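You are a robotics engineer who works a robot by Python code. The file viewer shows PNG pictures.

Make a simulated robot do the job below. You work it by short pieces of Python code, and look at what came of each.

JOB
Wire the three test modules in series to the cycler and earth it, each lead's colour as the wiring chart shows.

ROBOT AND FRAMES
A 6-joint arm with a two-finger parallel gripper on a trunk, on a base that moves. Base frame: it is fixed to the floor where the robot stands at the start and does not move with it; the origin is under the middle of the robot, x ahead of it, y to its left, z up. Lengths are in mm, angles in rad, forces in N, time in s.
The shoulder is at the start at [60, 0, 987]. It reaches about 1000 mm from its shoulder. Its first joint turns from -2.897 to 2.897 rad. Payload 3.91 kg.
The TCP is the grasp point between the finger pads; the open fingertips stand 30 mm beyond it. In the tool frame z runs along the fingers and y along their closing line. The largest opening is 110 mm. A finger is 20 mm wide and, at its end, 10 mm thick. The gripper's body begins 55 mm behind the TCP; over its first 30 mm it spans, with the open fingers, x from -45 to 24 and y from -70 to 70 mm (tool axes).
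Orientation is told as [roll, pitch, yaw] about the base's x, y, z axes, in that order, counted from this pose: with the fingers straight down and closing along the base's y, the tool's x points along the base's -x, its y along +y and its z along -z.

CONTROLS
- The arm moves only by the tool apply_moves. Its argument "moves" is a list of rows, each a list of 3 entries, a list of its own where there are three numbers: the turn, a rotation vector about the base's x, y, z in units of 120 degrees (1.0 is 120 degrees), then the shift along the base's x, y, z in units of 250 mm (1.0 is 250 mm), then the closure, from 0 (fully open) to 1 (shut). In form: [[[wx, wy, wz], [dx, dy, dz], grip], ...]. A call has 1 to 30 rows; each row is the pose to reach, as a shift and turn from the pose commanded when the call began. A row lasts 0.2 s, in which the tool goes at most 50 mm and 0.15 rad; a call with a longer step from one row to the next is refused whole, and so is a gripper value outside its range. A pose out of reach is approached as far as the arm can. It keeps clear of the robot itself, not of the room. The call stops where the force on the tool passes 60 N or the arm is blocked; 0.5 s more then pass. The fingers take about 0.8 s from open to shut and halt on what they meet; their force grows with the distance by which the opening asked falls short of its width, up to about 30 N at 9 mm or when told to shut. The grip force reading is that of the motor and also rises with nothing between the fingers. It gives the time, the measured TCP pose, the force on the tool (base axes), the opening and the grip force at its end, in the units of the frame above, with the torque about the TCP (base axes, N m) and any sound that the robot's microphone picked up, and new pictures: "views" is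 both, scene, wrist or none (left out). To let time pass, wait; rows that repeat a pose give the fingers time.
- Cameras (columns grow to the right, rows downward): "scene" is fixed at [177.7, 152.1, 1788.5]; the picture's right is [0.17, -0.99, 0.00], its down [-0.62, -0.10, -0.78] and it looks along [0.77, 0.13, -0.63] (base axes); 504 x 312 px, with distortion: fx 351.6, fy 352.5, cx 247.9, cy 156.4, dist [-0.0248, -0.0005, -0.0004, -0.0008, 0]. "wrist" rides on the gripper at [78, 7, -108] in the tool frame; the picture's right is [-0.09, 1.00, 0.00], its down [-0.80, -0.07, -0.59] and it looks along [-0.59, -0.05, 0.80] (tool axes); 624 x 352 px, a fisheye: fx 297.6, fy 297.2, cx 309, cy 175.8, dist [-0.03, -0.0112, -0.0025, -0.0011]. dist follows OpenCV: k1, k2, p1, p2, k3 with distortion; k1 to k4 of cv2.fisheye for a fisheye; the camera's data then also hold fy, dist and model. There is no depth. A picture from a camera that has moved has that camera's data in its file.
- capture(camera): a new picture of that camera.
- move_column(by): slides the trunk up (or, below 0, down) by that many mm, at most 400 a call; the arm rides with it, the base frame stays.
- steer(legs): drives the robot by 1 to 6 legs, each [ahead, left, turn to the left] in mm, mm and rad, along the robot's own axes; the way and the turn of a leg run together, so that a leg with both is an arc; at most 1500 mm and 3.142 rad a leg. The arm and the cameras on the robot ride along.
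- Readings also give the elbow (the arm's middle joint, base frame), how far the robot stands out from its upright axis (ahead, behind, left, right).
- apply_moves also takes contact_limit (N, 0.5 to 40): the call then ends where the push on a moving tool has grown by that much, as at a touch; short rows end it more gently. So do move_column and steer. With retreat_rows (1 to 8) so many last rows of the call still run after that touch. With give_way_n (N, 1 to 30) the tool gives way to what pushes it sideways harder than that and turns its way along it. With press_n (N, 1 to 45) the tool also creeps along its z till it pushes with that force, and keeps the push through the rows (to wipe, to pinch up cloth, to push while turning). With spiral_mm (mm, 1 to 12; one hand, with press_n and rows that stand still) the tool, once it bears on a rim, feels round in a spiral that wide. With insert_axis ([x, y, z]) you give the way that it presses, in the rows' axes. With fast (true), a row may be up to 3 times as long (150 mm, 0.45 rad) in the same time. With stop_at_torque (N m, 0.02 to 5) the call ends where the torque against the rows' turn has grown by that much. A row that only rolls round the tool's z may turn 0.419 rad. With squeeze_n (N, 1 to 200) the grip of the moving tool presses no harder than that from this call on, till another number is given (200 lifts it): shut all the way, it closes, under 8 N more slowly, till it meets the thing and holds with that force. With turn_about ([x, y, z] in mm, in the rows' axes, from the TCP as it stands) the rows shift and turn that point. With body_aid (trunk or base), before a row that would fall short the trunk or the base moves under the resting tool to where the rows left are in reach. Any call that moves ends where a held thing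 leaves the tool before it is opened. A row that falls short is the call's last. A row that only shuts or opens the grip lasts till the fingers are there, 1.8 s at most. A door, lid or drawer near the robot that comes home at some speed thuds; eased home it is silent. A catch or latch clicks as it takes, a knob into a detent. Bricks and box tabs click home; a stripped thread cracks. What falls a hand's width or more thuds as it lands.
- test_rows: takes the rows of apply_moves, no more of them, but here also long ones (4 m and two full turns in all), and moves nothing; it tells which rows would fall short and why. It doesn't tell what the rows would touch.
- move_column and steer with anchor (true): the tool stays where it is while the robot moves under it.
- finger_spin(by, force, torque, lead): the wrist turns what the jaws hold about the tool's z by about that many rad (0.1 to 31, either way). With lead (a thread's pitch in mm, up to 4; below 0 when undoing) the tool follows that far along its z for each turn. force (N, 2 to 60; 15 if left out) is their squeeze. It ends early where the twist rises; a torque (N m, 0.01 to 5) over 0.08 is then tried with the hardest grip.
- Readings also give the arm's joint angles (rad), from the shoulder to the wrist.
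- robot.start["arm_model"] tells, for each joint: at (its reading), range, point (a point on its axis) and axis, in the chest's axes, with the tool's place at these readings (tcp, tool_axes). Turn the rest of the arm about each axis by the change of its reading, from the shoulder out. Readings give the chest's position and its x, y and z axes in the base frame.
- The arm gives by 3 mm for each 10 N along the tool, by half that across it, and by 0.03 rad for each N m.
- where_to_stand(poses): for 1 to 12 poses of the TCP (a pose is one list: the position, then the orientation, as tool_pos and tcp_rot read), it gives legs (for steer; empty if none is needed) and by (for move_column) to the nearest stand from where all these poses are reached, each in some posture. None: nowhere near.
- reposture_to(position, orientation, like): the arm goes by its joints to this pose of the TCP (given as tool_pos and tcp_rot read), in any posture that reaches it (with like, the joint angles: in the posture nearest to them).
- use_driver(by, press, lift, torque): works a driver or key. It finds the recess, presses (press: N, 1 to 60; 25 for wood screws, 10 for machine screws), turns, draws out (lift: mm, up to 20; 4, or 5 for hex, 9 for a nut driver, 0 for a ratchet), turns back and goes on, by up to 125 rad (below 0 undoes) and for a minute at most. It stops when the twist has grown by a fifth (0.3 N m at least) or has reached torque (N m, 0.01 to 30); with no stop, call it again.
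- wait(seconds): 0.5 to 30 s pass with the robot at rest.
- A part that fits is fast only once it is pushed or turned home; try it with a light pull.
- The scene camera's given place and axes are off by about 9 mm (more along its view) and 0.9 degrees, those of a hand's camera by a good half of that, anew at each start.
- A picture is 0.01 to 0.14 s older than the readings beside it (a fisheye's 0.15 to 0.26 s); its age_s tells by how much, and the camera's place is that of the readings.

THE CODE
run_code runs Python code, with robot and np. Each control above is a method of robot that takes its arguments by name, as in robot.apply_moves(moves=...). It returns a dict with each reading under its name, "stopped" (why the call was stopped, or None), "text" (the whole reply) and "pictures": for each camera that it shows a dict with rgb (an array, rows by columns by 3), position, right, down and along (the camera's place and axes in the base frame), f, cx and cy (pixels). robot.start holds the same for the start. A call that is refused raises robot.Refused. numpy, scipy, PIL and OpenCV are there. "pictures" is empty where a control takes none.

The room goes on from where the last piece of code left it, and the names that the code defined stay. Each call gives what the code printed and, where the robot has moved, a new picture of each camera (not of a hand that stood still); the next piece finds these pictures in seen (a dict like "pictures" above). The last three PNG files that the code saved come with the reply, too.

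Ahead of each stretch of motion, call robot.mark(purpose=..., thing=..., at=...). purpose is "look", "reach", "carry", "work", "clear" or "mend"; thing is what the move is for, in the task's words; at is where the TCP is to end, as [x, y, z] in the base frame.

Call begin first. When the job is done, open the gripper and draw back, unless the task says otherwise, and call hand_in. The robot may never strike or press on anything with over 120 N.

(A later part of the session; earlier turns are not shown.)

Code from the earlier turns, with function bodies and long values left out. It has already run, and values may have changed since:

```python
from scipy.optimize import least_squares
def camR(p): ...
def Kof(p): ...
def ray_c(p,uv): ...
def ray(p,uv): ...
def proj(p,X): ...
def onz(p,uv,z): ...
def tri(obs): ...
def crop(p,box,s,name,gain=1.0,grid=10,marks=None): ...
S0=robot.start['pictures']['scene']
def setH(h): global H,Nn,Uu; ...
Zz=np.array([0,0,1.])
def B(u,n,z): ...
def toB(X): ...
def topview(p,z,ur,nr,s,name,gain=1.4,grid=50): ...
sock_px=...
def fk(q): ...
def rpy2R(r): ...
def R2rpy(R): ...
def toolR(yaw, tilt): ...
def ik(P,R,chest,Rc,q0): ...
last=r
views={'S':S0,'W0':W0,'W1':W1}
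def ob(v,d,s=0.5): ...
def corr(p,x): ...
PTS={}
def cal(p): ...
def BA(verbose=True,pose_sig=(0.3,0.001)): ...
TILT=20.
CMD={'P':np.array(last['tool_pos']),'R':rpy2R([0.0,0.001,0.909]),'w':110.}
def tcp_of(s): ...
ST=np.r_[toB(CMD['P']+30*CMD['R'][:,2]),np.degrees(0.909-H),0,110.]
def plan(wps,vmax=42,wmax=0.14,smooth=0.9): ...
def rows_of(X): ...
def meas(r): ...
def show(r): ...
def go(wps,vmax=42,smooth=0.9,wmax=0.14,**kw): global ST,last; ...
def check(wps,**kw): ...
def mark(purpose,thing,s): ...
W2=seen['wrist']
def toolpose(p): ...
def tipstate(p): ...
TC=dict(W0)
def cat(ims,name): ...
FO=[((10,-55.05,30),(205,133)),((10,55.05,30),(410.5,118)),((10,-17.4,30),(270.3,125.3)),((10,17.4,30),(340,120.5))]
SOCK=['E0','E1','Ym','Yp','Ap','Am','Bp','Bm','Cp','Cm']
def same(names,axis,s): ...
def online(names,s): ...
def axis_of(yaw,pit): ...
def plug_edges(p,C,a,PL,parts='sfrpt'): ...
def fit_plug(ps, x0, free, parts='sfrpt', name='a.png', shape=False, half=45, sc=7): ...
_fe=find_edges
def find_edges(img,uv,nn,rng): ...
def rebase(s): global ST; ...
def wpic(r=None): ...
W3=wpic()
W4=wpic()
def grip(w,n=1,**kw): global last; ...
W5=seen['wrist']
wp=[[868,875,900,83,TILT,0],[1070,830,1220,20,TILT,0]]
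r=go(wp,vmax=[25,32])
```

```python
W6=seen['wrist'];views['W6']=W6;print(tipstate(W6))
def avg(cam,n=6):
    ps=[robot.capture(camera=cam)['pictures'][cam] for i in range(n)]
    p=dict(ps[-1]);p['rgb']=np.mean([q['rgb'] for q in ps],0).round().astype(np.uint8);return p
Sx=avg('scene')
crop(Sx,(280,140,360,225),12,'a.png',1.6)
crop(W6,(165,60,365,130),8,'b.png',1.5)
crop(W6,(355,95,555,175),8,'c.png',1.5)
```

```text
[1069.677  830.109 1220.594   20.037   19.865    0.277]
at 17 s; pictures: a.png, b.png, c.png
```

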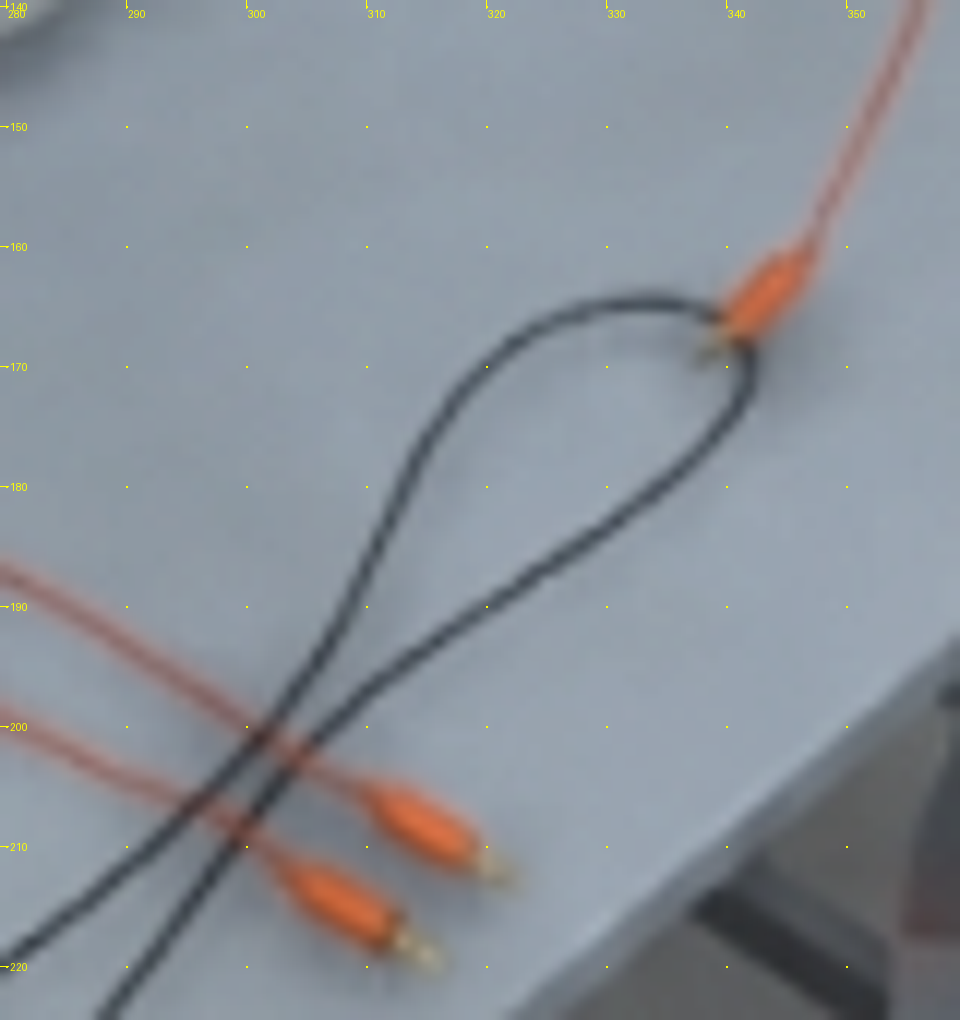

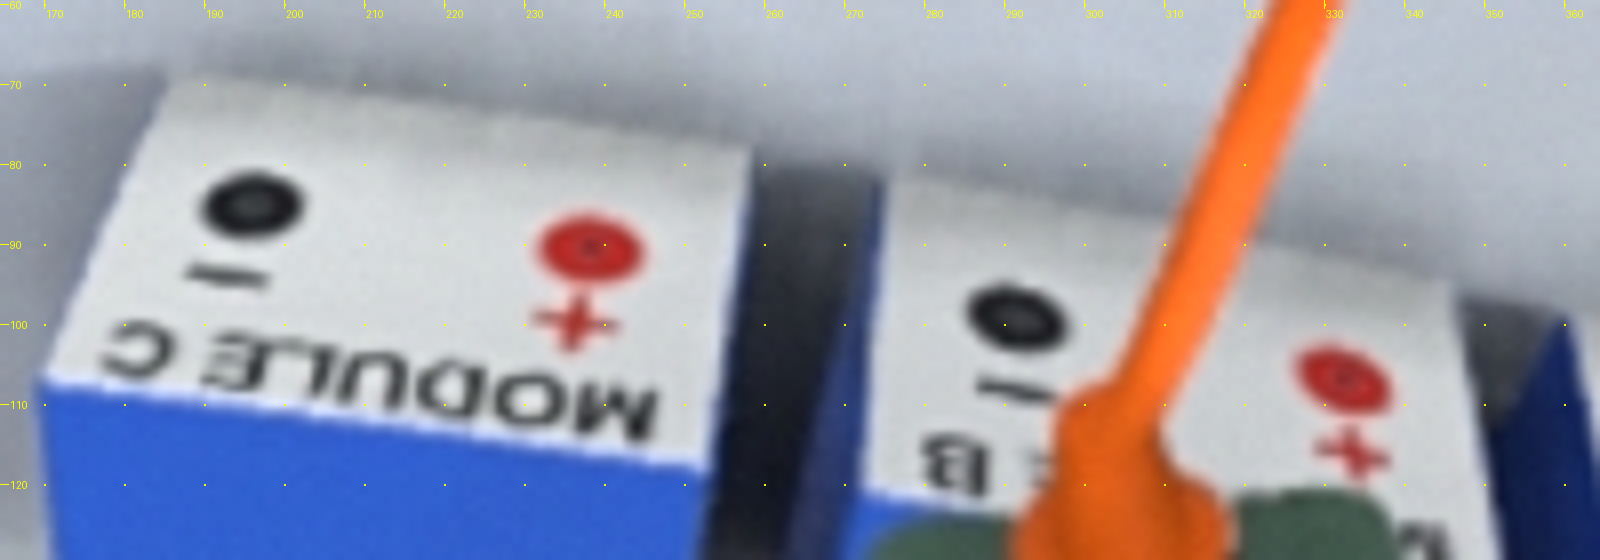

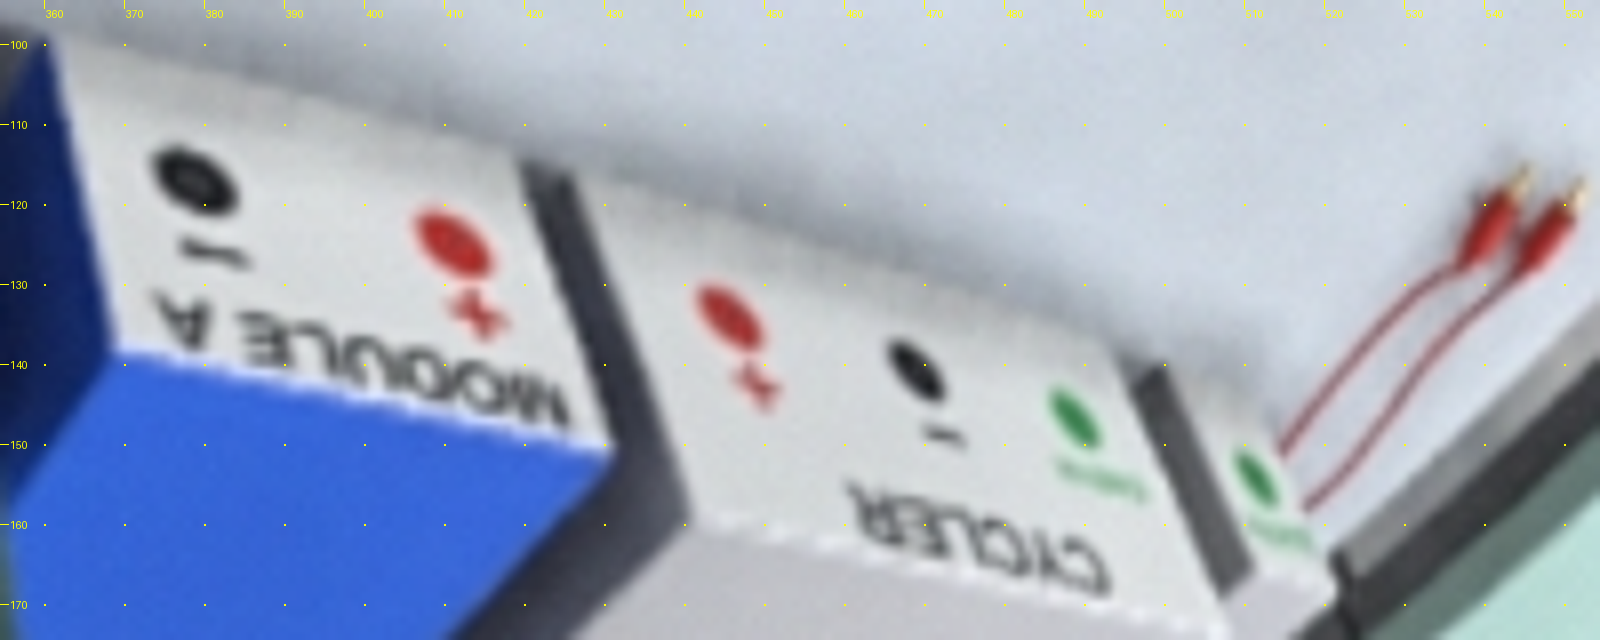

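```python
SR=12.
def fit_sock(p,X,freeR=True,uv0=None,ang=None,rngs=(2.5,1.5,1.2)):
    x=np.r_[toB(X),SR]
    if uv0 is not None:
        d=ray(p,uv0)[0];x[:3]=toB(p['position']+d*(x[1]-p['position']@Nn)/(d@Nn))
    t=np.radians(np.arange(0,360,10) if ang is None else ang)
    def ed(x):
        C=B(*x[:3]);Xs=C+x[3]*(np.cos(t)[:,None]*Uu+np.sin(t)[:,None]*Zz);uv=proj(p,Xs)
        tg=proj(p,Xs+.1*(-np.sin(t)[:,None]*Uu+np.cos(t)[:,None]*Zz))-uv;tg/=np.linalg.norm(tg,axis=1)[:,None]
        return uv,np.stack([tg[:,1],-tg[:,0]],1)
    free=[0,2,3] if freeR else [0,2]
    for rng in rngs:
        uv,nn=ed(x);e,g=_fe(p['rgb'][...,2].astype(float),uv,nn,rng)
        def f(y):
            xx=x.copy();xx[free]=y;return ((ed(xx)[0]-e)*nn).sum(1)
        s=least_squares(f,x[free],loss='cauchy',f_scale=0.3);x[free]=s.x
    return proj(p,B(*x[:3]))[0],x,np.sqrt((s.fun**2).mean()),ed(x)[0]
SU=dict(zip(SOCK,[389.5,499.5,580,660,761,841,941,1021,1121,1201]))
w6={'Cm':(196,85.2),'Cp':(238.4,90.5),'Bm':(291.7,99.2),'Bp':(332.5,107),'Am':(378.8,117),'Ap':(411.3,125),'Yp':(445.7,134.2),'Ym':(469,140.8),'E1':(489,146.8),'E0':(511.5,154.3)}
for k in SOCK:
    uv,x,e,_=fit_sock(cal(W6),B(SU[k],1075,906),uv0=w6[k],rngs=(1.5,1.2));ob('W6',{k:uv},0.25)
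    uv2,x2,e2,_=fit_sock(cal(Sx),B(SU[k],1075,906),uv0=sock_px[k],rngs=(1.2,1.));ob('S',{k:uv2},0.25)
    print(k,uv,x,round(e,2),uv2,x2,round(e2,2))
for v,k,uv0 in(('W2','Bp',(28,107.3)),('W2','Am',(97.8,179.2)),('W5','Am',(76.5,242)),('W1','E0',(546.5,216)),('W0','E0',(583.2,256.8)),('W0','E1',(559,279)),('W0','Ym',(540.6,294))):
    uv,x,e,_=fit_sock(cal(views[v]),B(SU[k],1075,906),uv0=uv0,rngs=(1.5,1.2));ob(v,{k:uv},0.25);print(v,k,uv,x,round(e,2))
ob('W6',{'r1':(540.7,123),'r2':(548,124.3),'A_tr':(368.7,138),'A_br':(360.3,98.3),'A_bl':(418.7,113.7),'B_bl':(346.3,96.3)},0.6)
ob('W5',{'o2b_t':(310.7,175.5),'A_br':(66,172),'B_bl':(42.5,149)},0.8)
crop(W5,(355,100,565,215),7,'a.png',1.5)
crop(W6,(500,10,600,100),8,'b.png',1.5)
check([[1085,875,1215,10,TILT,0],[1150,925,1080,0,TILT,0],[1121,1010,925,0,TILT,0]])
```

```text
E0 [511.663 154.52 ] [ 384.598 1075.     900.238   11.382] 0.1 [157.485 202.928] [ 389.931 1075.     905.401   11.509] 0.07
E1 [488.981 147.048] [ 495.955 1075.     899.685   11.127] 0.08 [183.9   188.099] [ 500.446 1075.     904.86    11.502] 0.06
Ym [469.146 140.96 ] [ 576.807 1075.     899.528   11.247] 0.06 [201.824 178.068] [ 581.52  1075.     904.299   11.397] 0.07
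Yp [445.842 134.286] [ 657.953 1075.     899.612   11.307] 0.05 [218.384 168.728] [ 661.386 1075.     904.105   11.245] 0.07
Ap [411.365 125.179] [ 758.899 1075.     899.799   11.398] 0.09 [237.815 157.831] [ 761.812 1075.     903.53    11.274] 0.08
Am [379.042 117.3  ] [ 839.57  1075.     899.684   11.735] 0.09 [252.499 149.46 ] [ 843.07  1075.     903.775   11.594] 0.08
Bp [332.681 107.187] [ 940.819 1075.     899.545   11.605] 0.12 [269.51  140.002] [ 943.667 1075.     902.77    11.131] 0.09
Bm [291.627  99.373] [1022.219 1075.     899.488   11.806] 0.11 [282.288 132.835] [1024.273 1075.     902.304   11.507] 0.06
Cp [238.446  90.775] [1123.069 1075.     899.315   11.658] 0.12 [297.291 124.319] [1124.973 1075.     902.307   11.06 ] 0.08
Cm [196.115  85.249] [1204.249 1075.     899.233   11.8  ] 0.13 [308.689 117.922] [1206.367 1075.     901.874   11.064] 0.09
W2 Bp [ 28.034 107.644] [ 940.903 1075.     906.297   12.034] 0.08
W2 Am [ 97.859 179.479] [ 840.193 1075.     905.785   11.992] 0.06
W5 Am [ 76.396 242.524] [ 842.246 1075.     905.979   11.869] 0.08
W1 E0 [546.546 216.158] [ 390.637 1075.     907.774   11.52 ] 0.08
W0 E0 [583.358 256.946] [ 389.474 1075.     906.238   11.475] 0.07
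W0 E1 [559.296 279.108] [ 499.54  1075.     905.367   11.39 ] 0.06
W0 Ym [540.75  294.083] [ 580.001 1075.     904.468   11.415] 0.05
12 rows; qmin [ 0.66   0.641  0.     0.447  0.221  1.228 -1.026] qmax [ 0.812  1.076  0.     0.567  0.324  1.815 -0.696] err 0.0
every row is in reach
at 17 s; pictures: scene, wrist, a.png, b.png
```

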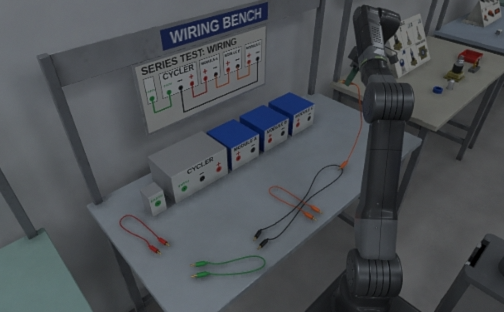

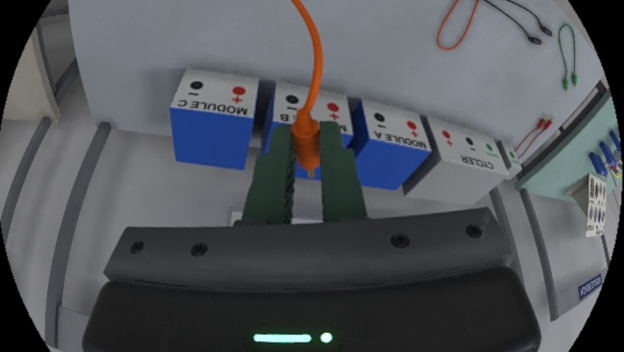

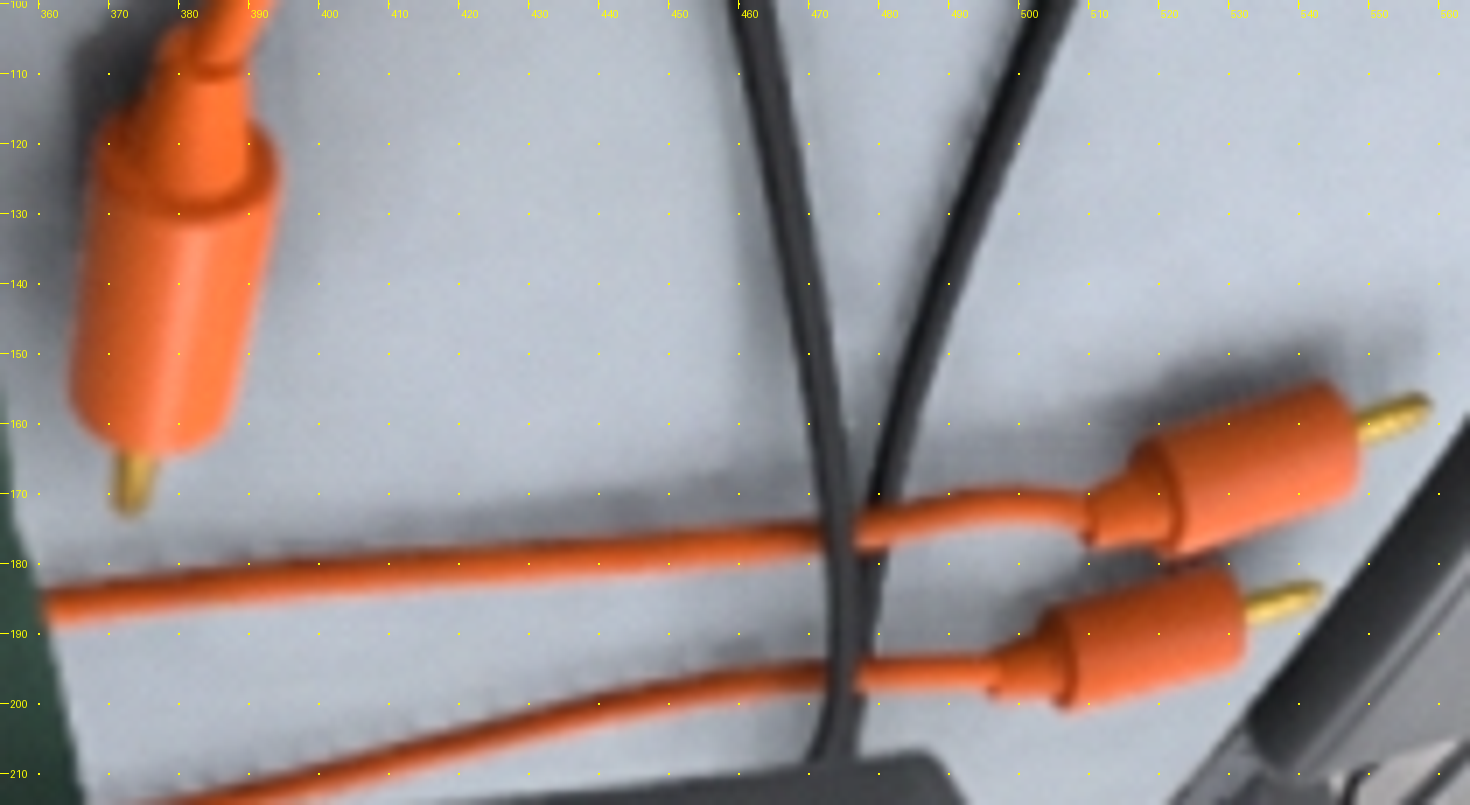

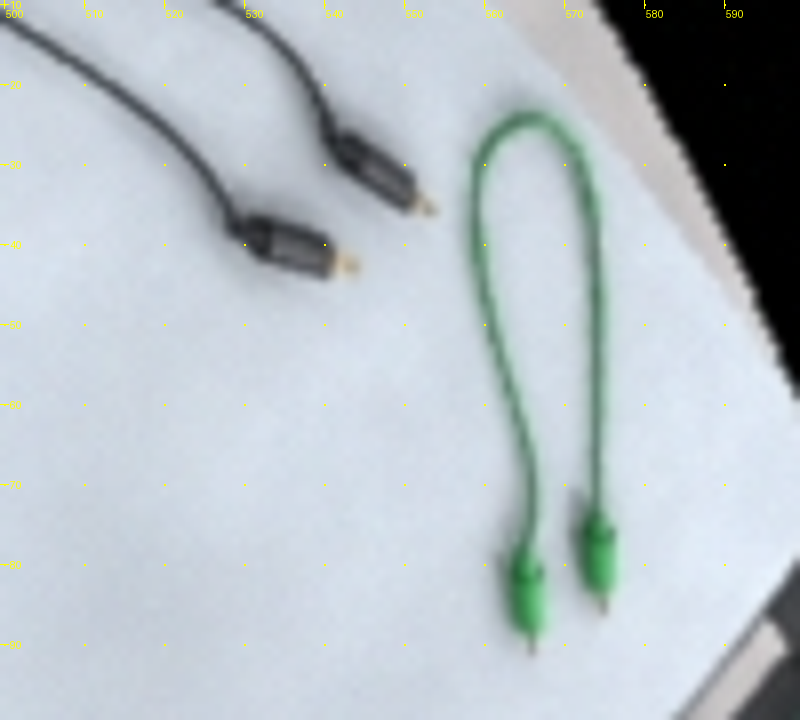

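```python
W6b=seen['wrist'];print(tipstate(W6b))
for k in ('Cm','Ap','E1'): print(fit_sock(cal(W6b),B(SU[k],1075,906),uv0=w6[k],rngs=(1.5,1.2))[:2])
ob('W6',{'g1':(565.3,83.8),'g2':(574.3,79.2)},0.6)
ob('W5',{'o2f_t':(372.9,171.3),'o2f':(378.4,143),'o1b':(533,166.3),'o1a':(518.3,190.5)},0.6)
BA(pose_sig=(0.7,0.0015))
print(proj(cal(TC),[a for a,b in FO]))
crop(seen['scene'],(300,130,380,200),10,'a.png',1.6)
print(toB(onz(cal(S0),[(341,168),(347,163)],865)))
```

```text
[1069.627  830.213 1220.278   20.072   19.859    0.279]
(array([196.299,  84.817]), array([1203.948, 1075.   ,  897.79 ,   11.749]))
(array([411.306, 124.945]), array([ 758.537, 1075.   ,  898.661,   11.495]))
(array([488.843, 146.93 ]), array([ 495.785, 1075.   ,  898.805,   11.159]))
cost 66.40267674489174 dof 148
S [-0.601 -1.38   1.018] [0.405 0.444 0.611]
W [ 0.597 -0.204  0.544] [ 0.14   0.269 -0.387] sd [0.421 0.814 0.884] [0.119 0.12  0.108]
  big W0 e_tl [-0.19  -1.675]
  big W5 o2f [ 0.223 -1.434]
A_bl [ 726.9 1076.2  861.2] [1.2 1.9 1.5]
A_br [ 876.4 1072.7  861. ] [0.9 1.8 1.5]
A_tr [ 875.6 1074.6  970.7] [1.  2.  1.3]
Am [ 842.2 1074.   907.5] [0.8 1.3 1.2]
Ap [ 762.1 1074.4  907.3] [1.  1.3 1.2]
B_bl [ 908.7 1074.6  860.3] [1.  1.8 1.5]
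B_tl [ 908.2 1075.3  970.7] [1.3 2.6 1.3]
Bm [1022.5 1073.3  907.3] [1.  1.4 1.2]
Bp [ 941.8 1073.6  907.5] [0.9 1.3 1.2]
Cm [1202.2 1072.6  907.4] [1.3 1.6 1.2]
Cp [1122.1 1072.9  907.4] [1.1 1.5 1.2]
E0 [ 391.2 1075.4  907.5] [1.6 1.6 1.2]
E1 [ 501.4 1075.   907.4] [1.5 1.5 1.2]
Ym [ 581.8 1074.6  907.3] [1.4 1.4 1.2]
Yp [ 661.9 1074.5  907.3] [1.2 1.4 1.2]
cyc_bl [ 456.1 1076.9  861.5] [1.9 2.2 1.6]
cyc_tl [ 459.7 1077.8  985.2] [1.7 2.4 1.8]
e_bl [ 364.9 1077.1  861. ] [3.  2.9 1.7]
e_br [ 418.3 1076.7  860.7] [1.9 2.2 1.6]
e_tl [ 365.6 1076.8  950. ] [2.  2.5 2. ]
e_tr [ 419.1 1077.1  950.3] [1.9 2.4 1.9]
g1 [369.4 804.9 865.4] [1.8 1.5 1.2]
g2 [349.3 772.1 865.6] [1.8 1.5 1.2]
k1 [560.6 768.4 865.6] [1.5 1.2 1.3]
k2 [565.  729.4 865.6] [1.5 1.2 1.3]
o1a [765.3 705.6 865.2] [1.6 0.8 1.2]
o1b [805.2 708.9 865.7] [1.4 0.8 1.2]
o2b [862.1 876.7 865.7] [0.7 0.8 1.2]
o2b_t [831.8 880.5 865.3] [0.7 0.8 1.2]
o2f [857.4 838.6 866.2] [0.7 0.7 1.2]
o2f_t [827.7 842.1 865.4] [0.7 0.7 1.2]
r1 [329.7 957.1 865.4] [1.9 1.8 1.2]
r2 [292.5 948.1 865.4] [2.  1.9 1.2]
tbl [ 213.7 1293.4  854.9] [5.8 6.2 5.6]
[[204.814 133.677]
 [409.174 118.86 ]
 [271.773 126.823]
 [338.976 121.907]]
[[1059.382  778.853  865.   ]
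 [1104.105  780.882  865.   ]]
at 17 s; pictures: a.png
```

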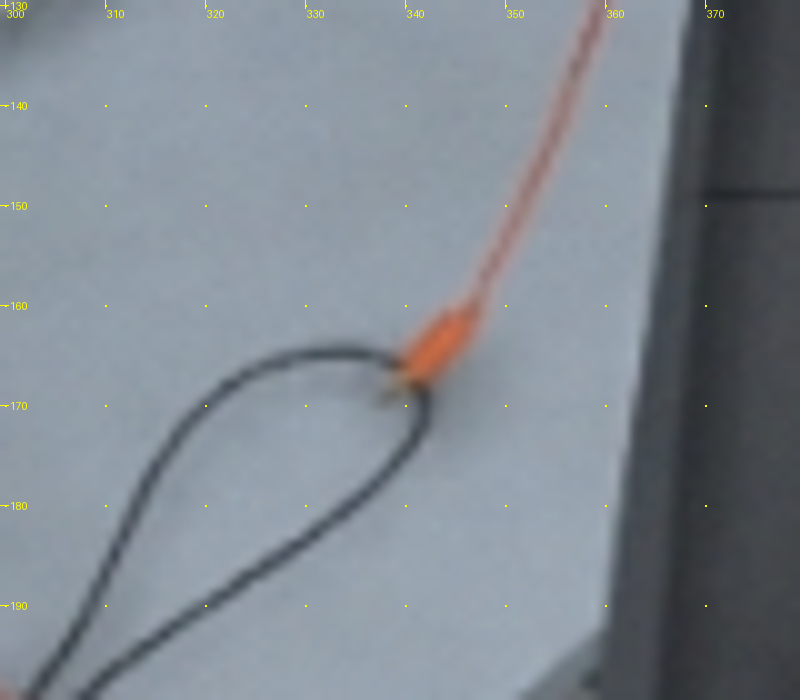

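```python
views['W6']=W6b
for k in SOCK: ob('W6',{k:fit_sock(cal(W6b),B(SU[k],1075,906),uv0=w6[k],rngs=(1.5,1.2))[0]},0.25)
wp=[[1110,895,1228,15,32,0],[1185,905,1090,8,25,0],[1122,1000,915,0,TILT,0],[1122,1022,906,0,TILT,0]]
check(wp)
r=go(wp,vmax=[22,32,35,15])
```

```text
14 rows; qmin [ 0.651  0.643  0.     0.341  0.219  1.212 -1.04 ] qmax [ 0.861  1.12   0.     0.597  0.463  1.817 -0.689] err 0.0
every row is in reach
t 20.7 tip [1123.2 1020.9  905.8    0.4   19.9   -0.1] F [-0.7  0.2 -0.1] w 12.9 30.1 q [0.654, 1.117, 0.0, 0.529, 0.222, 1.218, -0.7] stop None ["joints allow a turn about the tool's z of: [3.665, -2.269]"]
at 21 s; pictures: scene, wrist
```

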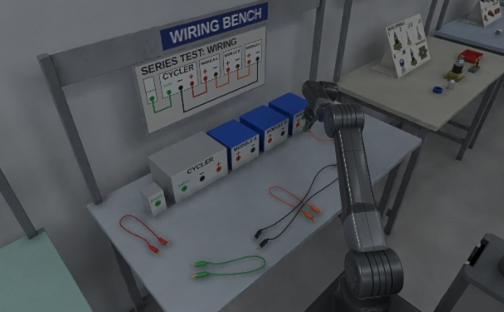

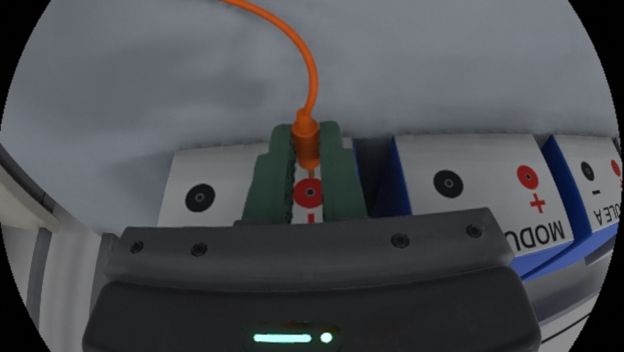

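```python
W7=avg('wrist',4);views['W7']=W7;print(tipstate(W7))
mk=[]
for k,uv0,ang in(('Cm',(200,197.5),None),('Bm',(448.5,184),None),('Bp',(528,177),None),('Am',(588,171),None),('Cp',(310.5,192),np.r_[55:126:7,235:255:7,290:310:7])):
    uv,x,e,pts=fit_sock(cal(W7),PTS[k],uv0=uv0,ang=ang,freeR=ang is None);ob('W7',{k:uv},0.25);print(k,uv,x,round(e,2));mk.append(uv)
BA(SOCK+['o2b_t','o2b'],pose_sig=(0.7,0.0015))
cat([crop(W5,(280,105,340,215),9,None,1.6),crop(W7,(280,105,340,215),9,None,1.6,marks=mk)],'a.png')
```

```text
[1121.36  1021.869  905.677    0.484   19.893   -0.004]
Cm [199.367 197.268] [1202.34  1072.634  906.843   11.772] 0.12
Bm [448.148 183.148] [1024.182 1073.326  907.008   11.819] 0.11
Bp [527.478 176.639] [ 944.576 1073.648  907.03    11.807] 0.07
Am [587.286 170.742] [ 845.117 1073.995  907.042   11.569] 0.06
Cp [309.673 191.992] [1123.248 1072.943  906.865   12.   ] 0.29
cost 73.86975442741898 dof 158
S [-0.136 -2.041 -0.193] [0.383 0.42  0.653]
W [ 0.68  -0.478 -0.007] [ 0.089  0.228 -0.371] sd [0.367 0.794 0.765] [0.106 0.1   0.085]
  big W0 e_tl [-0.172 -1.647]
  big W5 o2f [ 0.205 -1.417]
  big W6 B_bl [-0.496 -1.309]
Am [ 842.6 1074.5  907.2] [0.7 1.  1.1]
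Ap [ 762.4 1075.   906.9] [0.8 1.1 1.1]
Bm [1023.  1073.7  907. ] [0.6 1.  1.1]
Bp [ 942.5 1074.3  907. ] [0.6 1.  1.1]
Cm [1202.4 1072.9  906.9] [1.1 1.  1.1]
Cp [1122.7 1073.2  906.9] [0.8 1.  1.1]
E0 [ 391.1 1076.4  907.1] [1.4 1.4 1.1]
E1 [ 501.6 1076.   907. ] [1.3 1.3 1.2]
Ym [ 582.  1075.5  907. ] [1.2 1.2 1.2]
Yp [ 662.3 1075.3  906.9] [1.  1.2 1.2]
o2b [862.5 876.7 865.4] [0.7 0.7 1.2]
o2b_t [832.2 880.5 865. ] [0.7 0.7 1.2]
at 21 s; pictures: a.png
```

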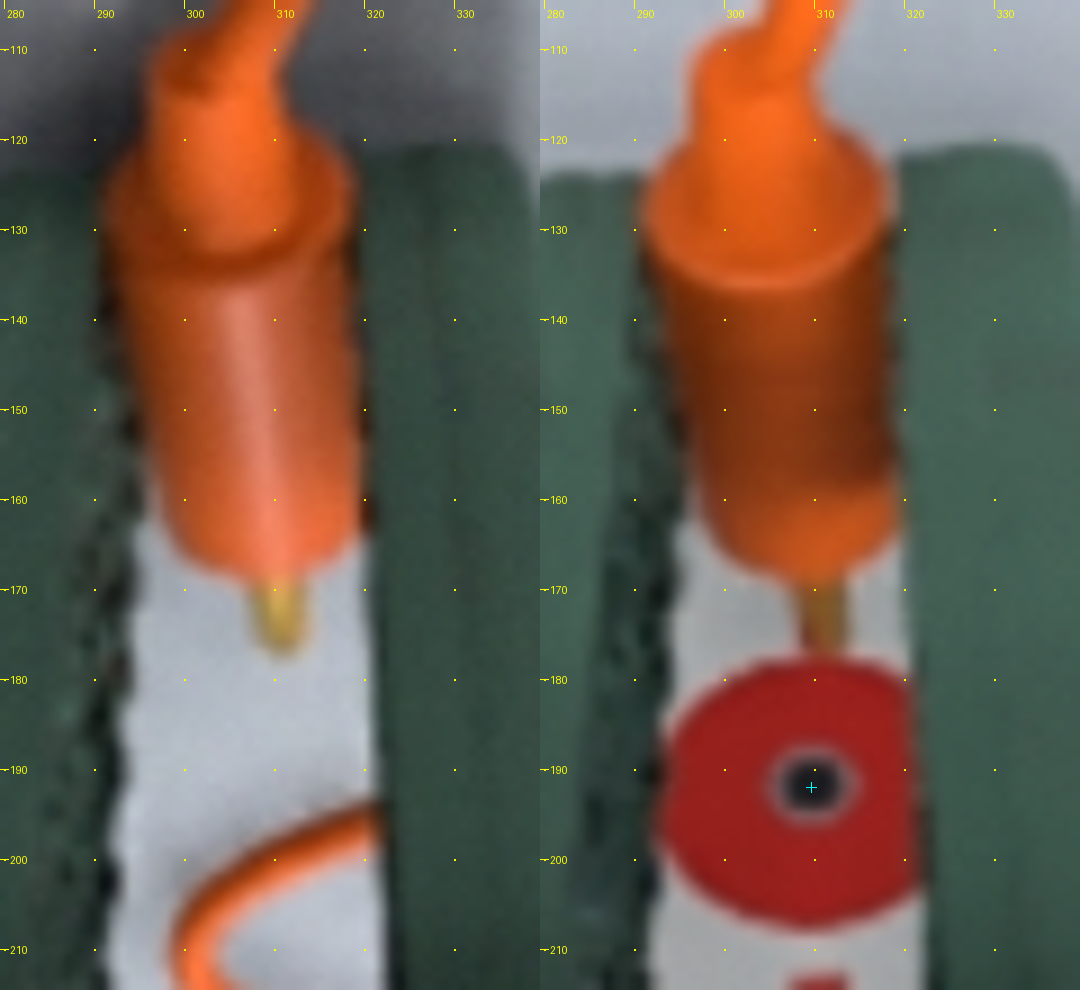

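```python
def pin_in_tool(p,uv,z=865.4):
    P,R=toolpose(p);return R.T@(onz(cal(p),uv,z)[0]-P)
PIN=pin_in_tool(W5,(310.7,175.0));print(PIN)
def onface(p,uv,k):
    q=cal(p);d=ray(q,uv)[0];return q['position']+d*((PTS[k]-q['position'])@Nn)/(d@Nn)
def offs(p,uv,k):
    P,R=toolpose(p);return toB(onface(p,uv,k)-(P+R@PIN))
d=offs(W7,(309.6,191.8),'Cp');print(d)
dy=-0.5
r=go([[ST[0]+d[0]+31*np.radians(dy),ST[1]+d[1]-5,ST[2]+d[2],dy,TILT,0]],vmax=8)
```

```text
[-28.514  -0.155  38.38 ]
[ 2.097 21.662 -1.025]
t 22.2 tip [1124.3 1038.7  904.9   -0.2   20.1   -0. ] F [0.3 0.5 1.2] w 12.8 30.6 q [0.642, 1.161, 0.0, 0.447, 0.213, 1.253, -0.667] stop None ["joints allow a turn about the tool's z of: [3.665, -2.269]"]
at 22 s; pictures: scene, wrist
```

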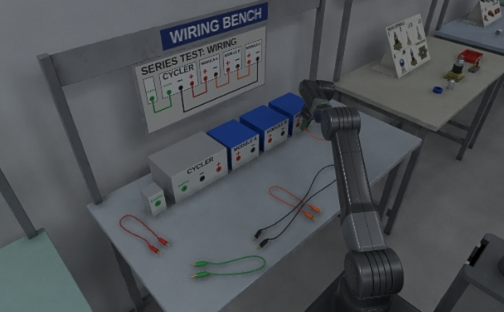

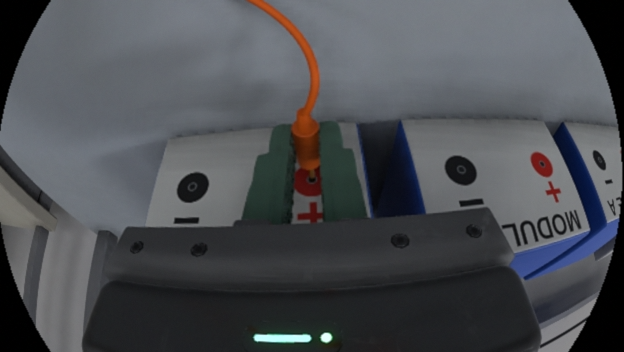

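```python
ANG=np.r_[55:126:7,232:250:6,294:312:6]
def look_sock(k,name='a.png'):
    p=avg('wrist',4);print(tipstate(p),ST)
    uv,x,e,pts=fit_sock(cal(p),PTS[k],ang=ANG,freeR=False,rngs=(4,2.5,1.5,1.2))
    d=offs(p,uv,k);print('hole',uv,round(e,2),'offset',d)
    crop(p,(280,110,340,215),9,name,1.7,marks=[uv,proj(cal(TC),PIN)[0],*pts]);return p,d
W8,d=look_sock('Cp')
```

```text
[1123.934 1039.746  905.467   -0.11    20.035    0.075] [1123.826 1038.662  904.975   -0.5     20.       0.   ]
hole [311.537 179.15 ] 0.66 offset [-0.219  3.79   0.586]
at 22 s; pictures: a.png
```

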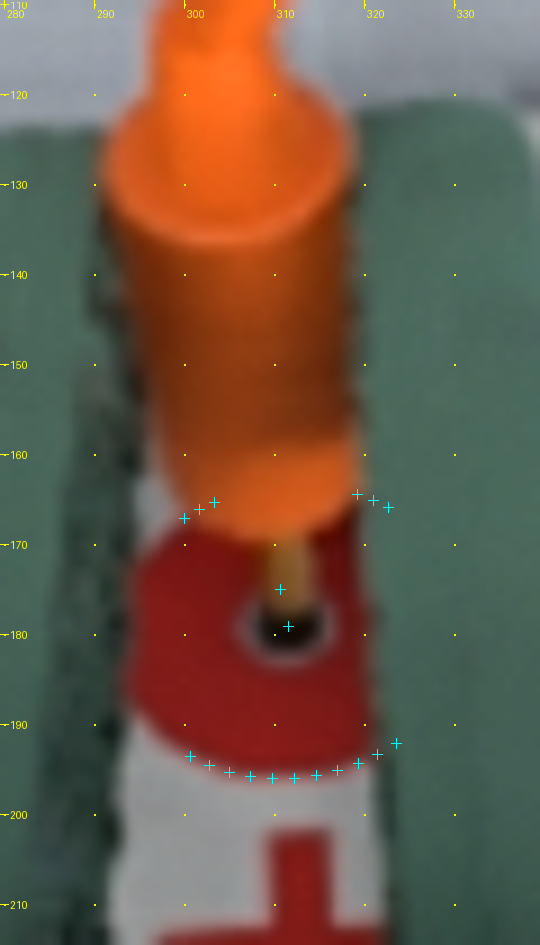

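```python
def after_stop(s0,s1,r,off=None):
    # commanded pose lies on the line as far as the tool got
    m=meas(r)[:3]-(0 if off is None else off);a=(s1-s0)[:3];t=np.clip((m-s0[:3])@a/(a@a),0,1);rebase(s0+t*(s1-s0))
def push(dn,lim,v=2,du=0,dz=0):
    s0=ST.copy();off=meas(last)[:3]-s0[:3] if np.linalg.norm(last['ft_force'])<2.5 else None
    s1=s0+[du+0.004*dn,dn,dz,0,0,0]
    r=go([s1],vmax=v,smooth=0,contact_limit=lim)
    if r['stopped']: after_stop(s0,s1,r,off)
    print('ST',ST);return r
def show(r):
    extra=[l for l in r['text'].split('\n') if l.split(':')[0] not in robot.start and not l.startswith(('joints allow','stopped'))]
    print('t',r['time'],'tip',meas(r).round(1),'F',toB(r['ft_force']).round(1),'w',r['width'],r['gripper_force'],'q',r['joint angles'],'stop',r['stopped'] and r['stopped'][:60],extra)
mark('work','orange lead',ST+[0,20,0,0,0,0])
r=push(22,10,dz=0.2)
W9=wpic();crop(W9,(280,100,340,200),9,'a.png',1.7)
```

```text
t 24.8 tip [1123.3 1052.2  905.5   -0.3   20.1   -0.1] F [-0.2 -2.   3.5] w 12.8 30.1 q [0.632, 1.199, 0.0, 0.367, 0.209, 1.292, -0.648] stop stopped in row 11: the force on the tool changed by as much  []
ST [1123.88  1052.096  905.097   -0.5     20.       0.   ]
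at 25 s; pictures: scene, wrist, a.png
```

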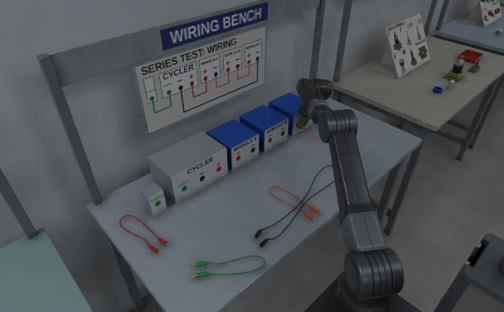

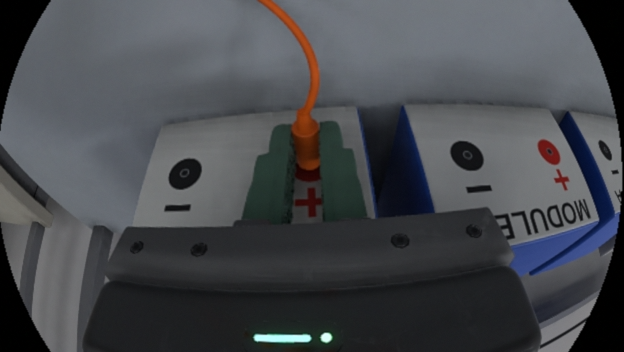

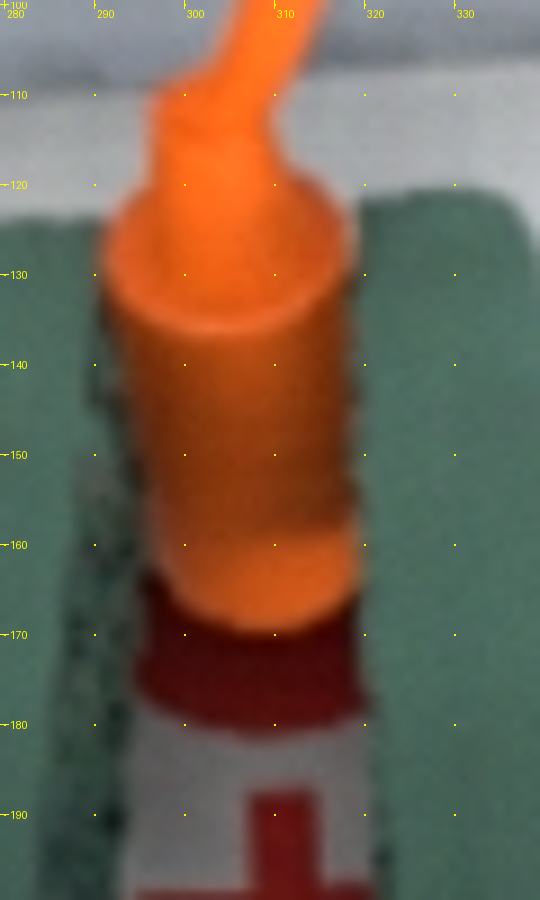

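```python
AX=np.array([-np.cos(np.radians(TILT)),0,np.sin(np.radians(TILT))]);UP=np.array([-np.sin(np.radians(TILT)),0,-np.cos(np.radians(TILT))])
def gap_table():
    return {g:proj(cal(TC),PIN+AX*(g-16)+UP*11.9)[0,1].round(1) for g in(0,1,2,4,6,8)}, proj(cal(TC),PIN-AX*16+UP*6.8)[0,1].round(1)
print(gap_table())
r=push(14,25,dz=0.8)
W10=wpic();crop(W10,(280,100,340,200),9,'a.png',1.7);print(r['text'])
```

```text
({0: np.float64(176.9), 1: np.float64(177.9), 2: np.float64(178.9), 4: np.float64(180.9), 6: np.float64(182.8), 8: np.float64(184.7)}, np.float64(169.2))
t 26.7 tip [1123.4 1056.5  907.1   -0.4   18.9    0.4] F [ -7.5 -24.5   0.8] w 12.8 30.6 q [0.623, 1.239, 0.0, 0.283, 0.195, 1.354, -0.625] stop None ['heard: snap']
ST [1123.936 1066.096  905.897   -0.5     20.       0.   ]
time: 26.7
tool_pos: [1530.9, 119.8, 935.5]
tcp_rot: [0.007, -0.329, 0.892]
ft_force: [-21.1, -14.5, 0.8]
moment: [-0.16, 0.37, 0.13]
width: 12.8
gripper_force: 30.6
joint angles: [0.623, 1.239, 0.0, 0.283, 0.195, 1.354, -0.625]
elbow: [1124.4, 31.3, 1174.1]
joints allow a turn about the tool's z of: [3.491, -2.269]
trunk travel left (down, up): [-402.0, 138.0]
robot x, y, heading: [711.2, -130.6, 0.908]
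stands out: [723.0, 280.0, 280.0, 549.0]
chest position: [714.9, -131.1, 986.7]
chest axes: [[0.615, 0.7886, 0.0009], [-0.7886, 0.615, 0.0009], [0.0001, -0.0013, 1.0]]
heard: snap
at 27 s; pictures: scene, wrist, a.png
```

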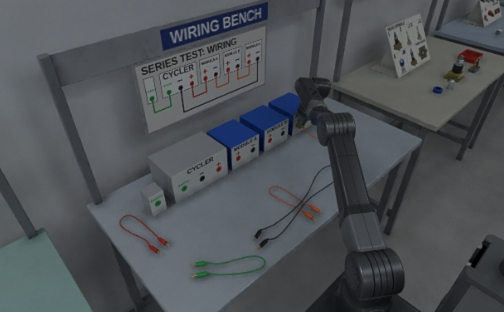

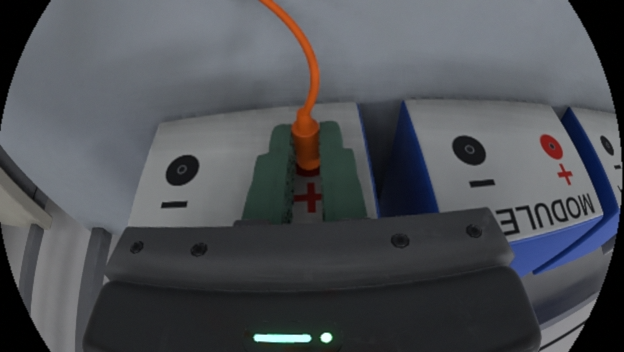

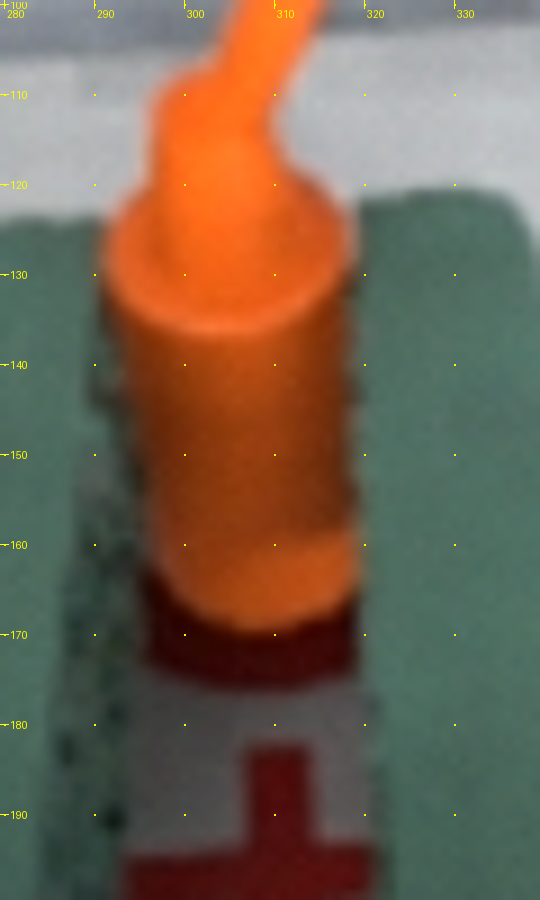

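```python
r=go([[1123.9,1055.2,905.9,-0.5,TILT,0]],vmax=4,smooth=0.4)
W11=wpic();crop(W11,(280,100,340,200),9,'a.png',1.7)
```

```text
t 27.7 tip [1125.  1058.   907.5   -0.4   20.1   -0.2] F [0.7 1.1 2.1] w 12.8 30.4 q [0.628, 1.208, 0.0, 0.347, 0.202, 1.299, -0.635] stop None []
at 28 s; pictures: scene, wrist, a.png
```

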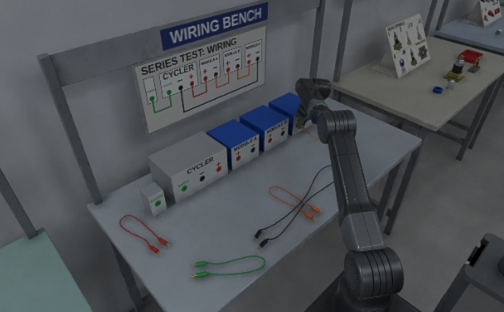

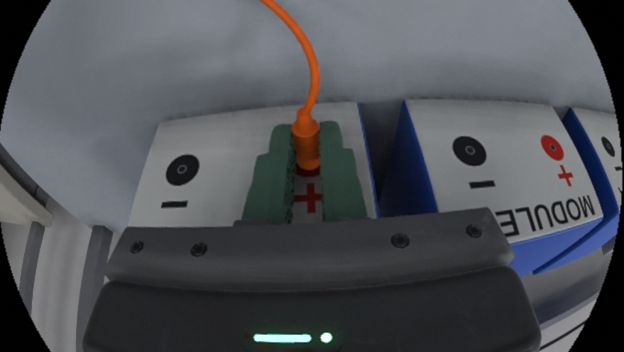

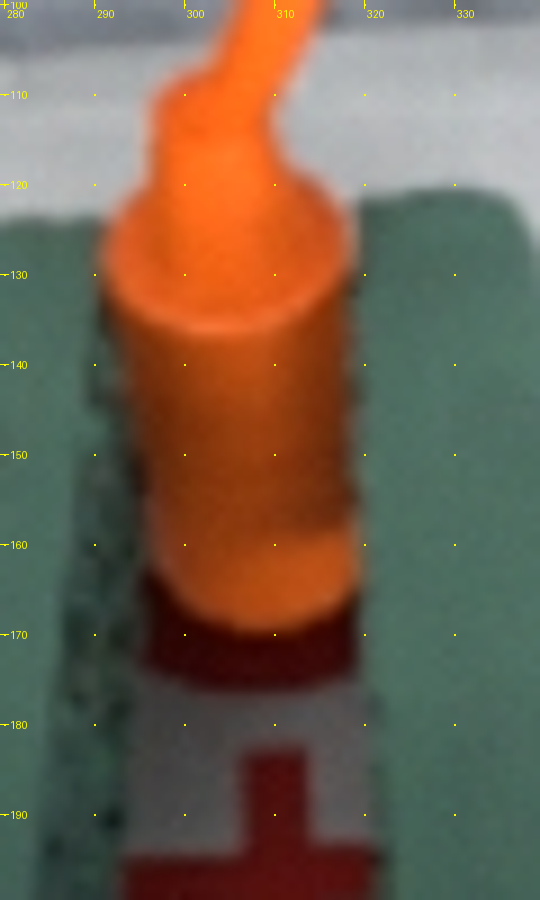

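```python
mark('clear','orange lead',[1124,1035,965,0,TILT,32])
r=grip(32)
wp=[[1124,1040,955,0,TILT,32],[1145,875,985,80,8,32]]
check(wp)
mark('reach','orange lead',wp[-1])
r=go(wp,vmax=[25,40])
```

```text
t 28.6 tip [1124.4 1056.6  904.3   -0.6   20.    -0. ] F [ 0.6  0.2 -0.3] w 31.3 0.0 q [0.628, 1.206, 0.0, 0.351, 0.204, 1.297, -0.635] stop None ['mean force: [0.58, 0.33, 0.67]']
15 rows; qmin [ 0.628  1.035  0.     0.3    0.117  1.306 -2.149] qmax [ 0.776  1.201  0.     0.458  0.256  1.738 -0.636] err 0.0
every row is in reach
t 32.0 tip [1146.5  876.7  984.7   80.     7.9    0.5] F [ 0.9  0.5 -0.9] w 31.3 0.0 q [0.775, 1.04, 0.0, 0.449, 0.112, 1.731, -2.149] stop None []
at 32 s; pictures: scene, wrist
```

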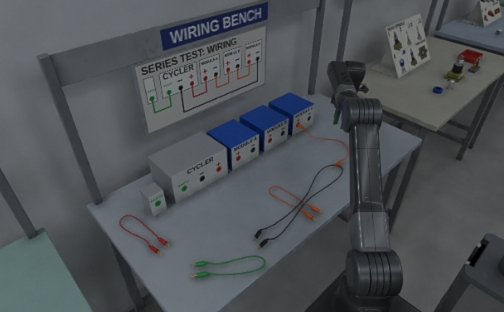

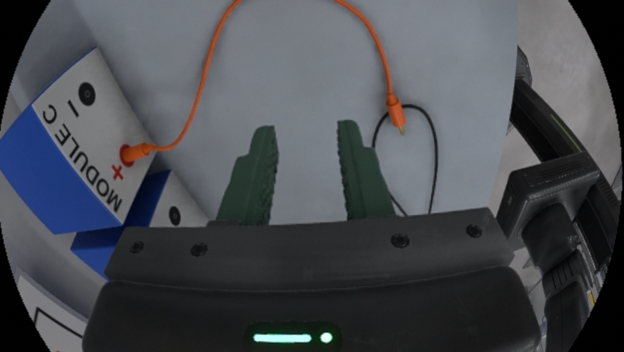

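```python
W12=avg('wrist',4);S12=avg('scene',4);print(tipstate(W12))
crop(W12,(355,75,445,155),11,'b.png',1.5)
topview(cal(W12),862,(1000,1200),(700,880),5,'c.png',grid=20)
a,b=toB(onz(cal(W12),[(392,98),(403,133)],866));print(a,b)
def init_plug(p,tail,tip,z=865.5):
    a,b=toB(onz(cal(p),[tail,tip],z));d=(b-a)/np.linalg.norm(b-a);print('len',np.linalg.norm(b-a))
    return [*(b-30.5*d),np.degrees(np.arctan2(-d[0],d[1])),0]
x=fit_plug([cal(W12)],init_plug(W12,(391,96),(403,133)),[0,1,2,3],parts='sfr')
```

```text
[1145.002  877.412  985.404   80.048    7.915    0.44 ]
[1086.695  806.588  866.   ] [1041.311  798.292  866.   ]
len 48.784635716457345
plug [1070.37  804.7   867.23  101.49    0.      7.     28.     18.      2.  ] rms 0.33
at 32 s; pictures: b.png, c.png, a.png
```

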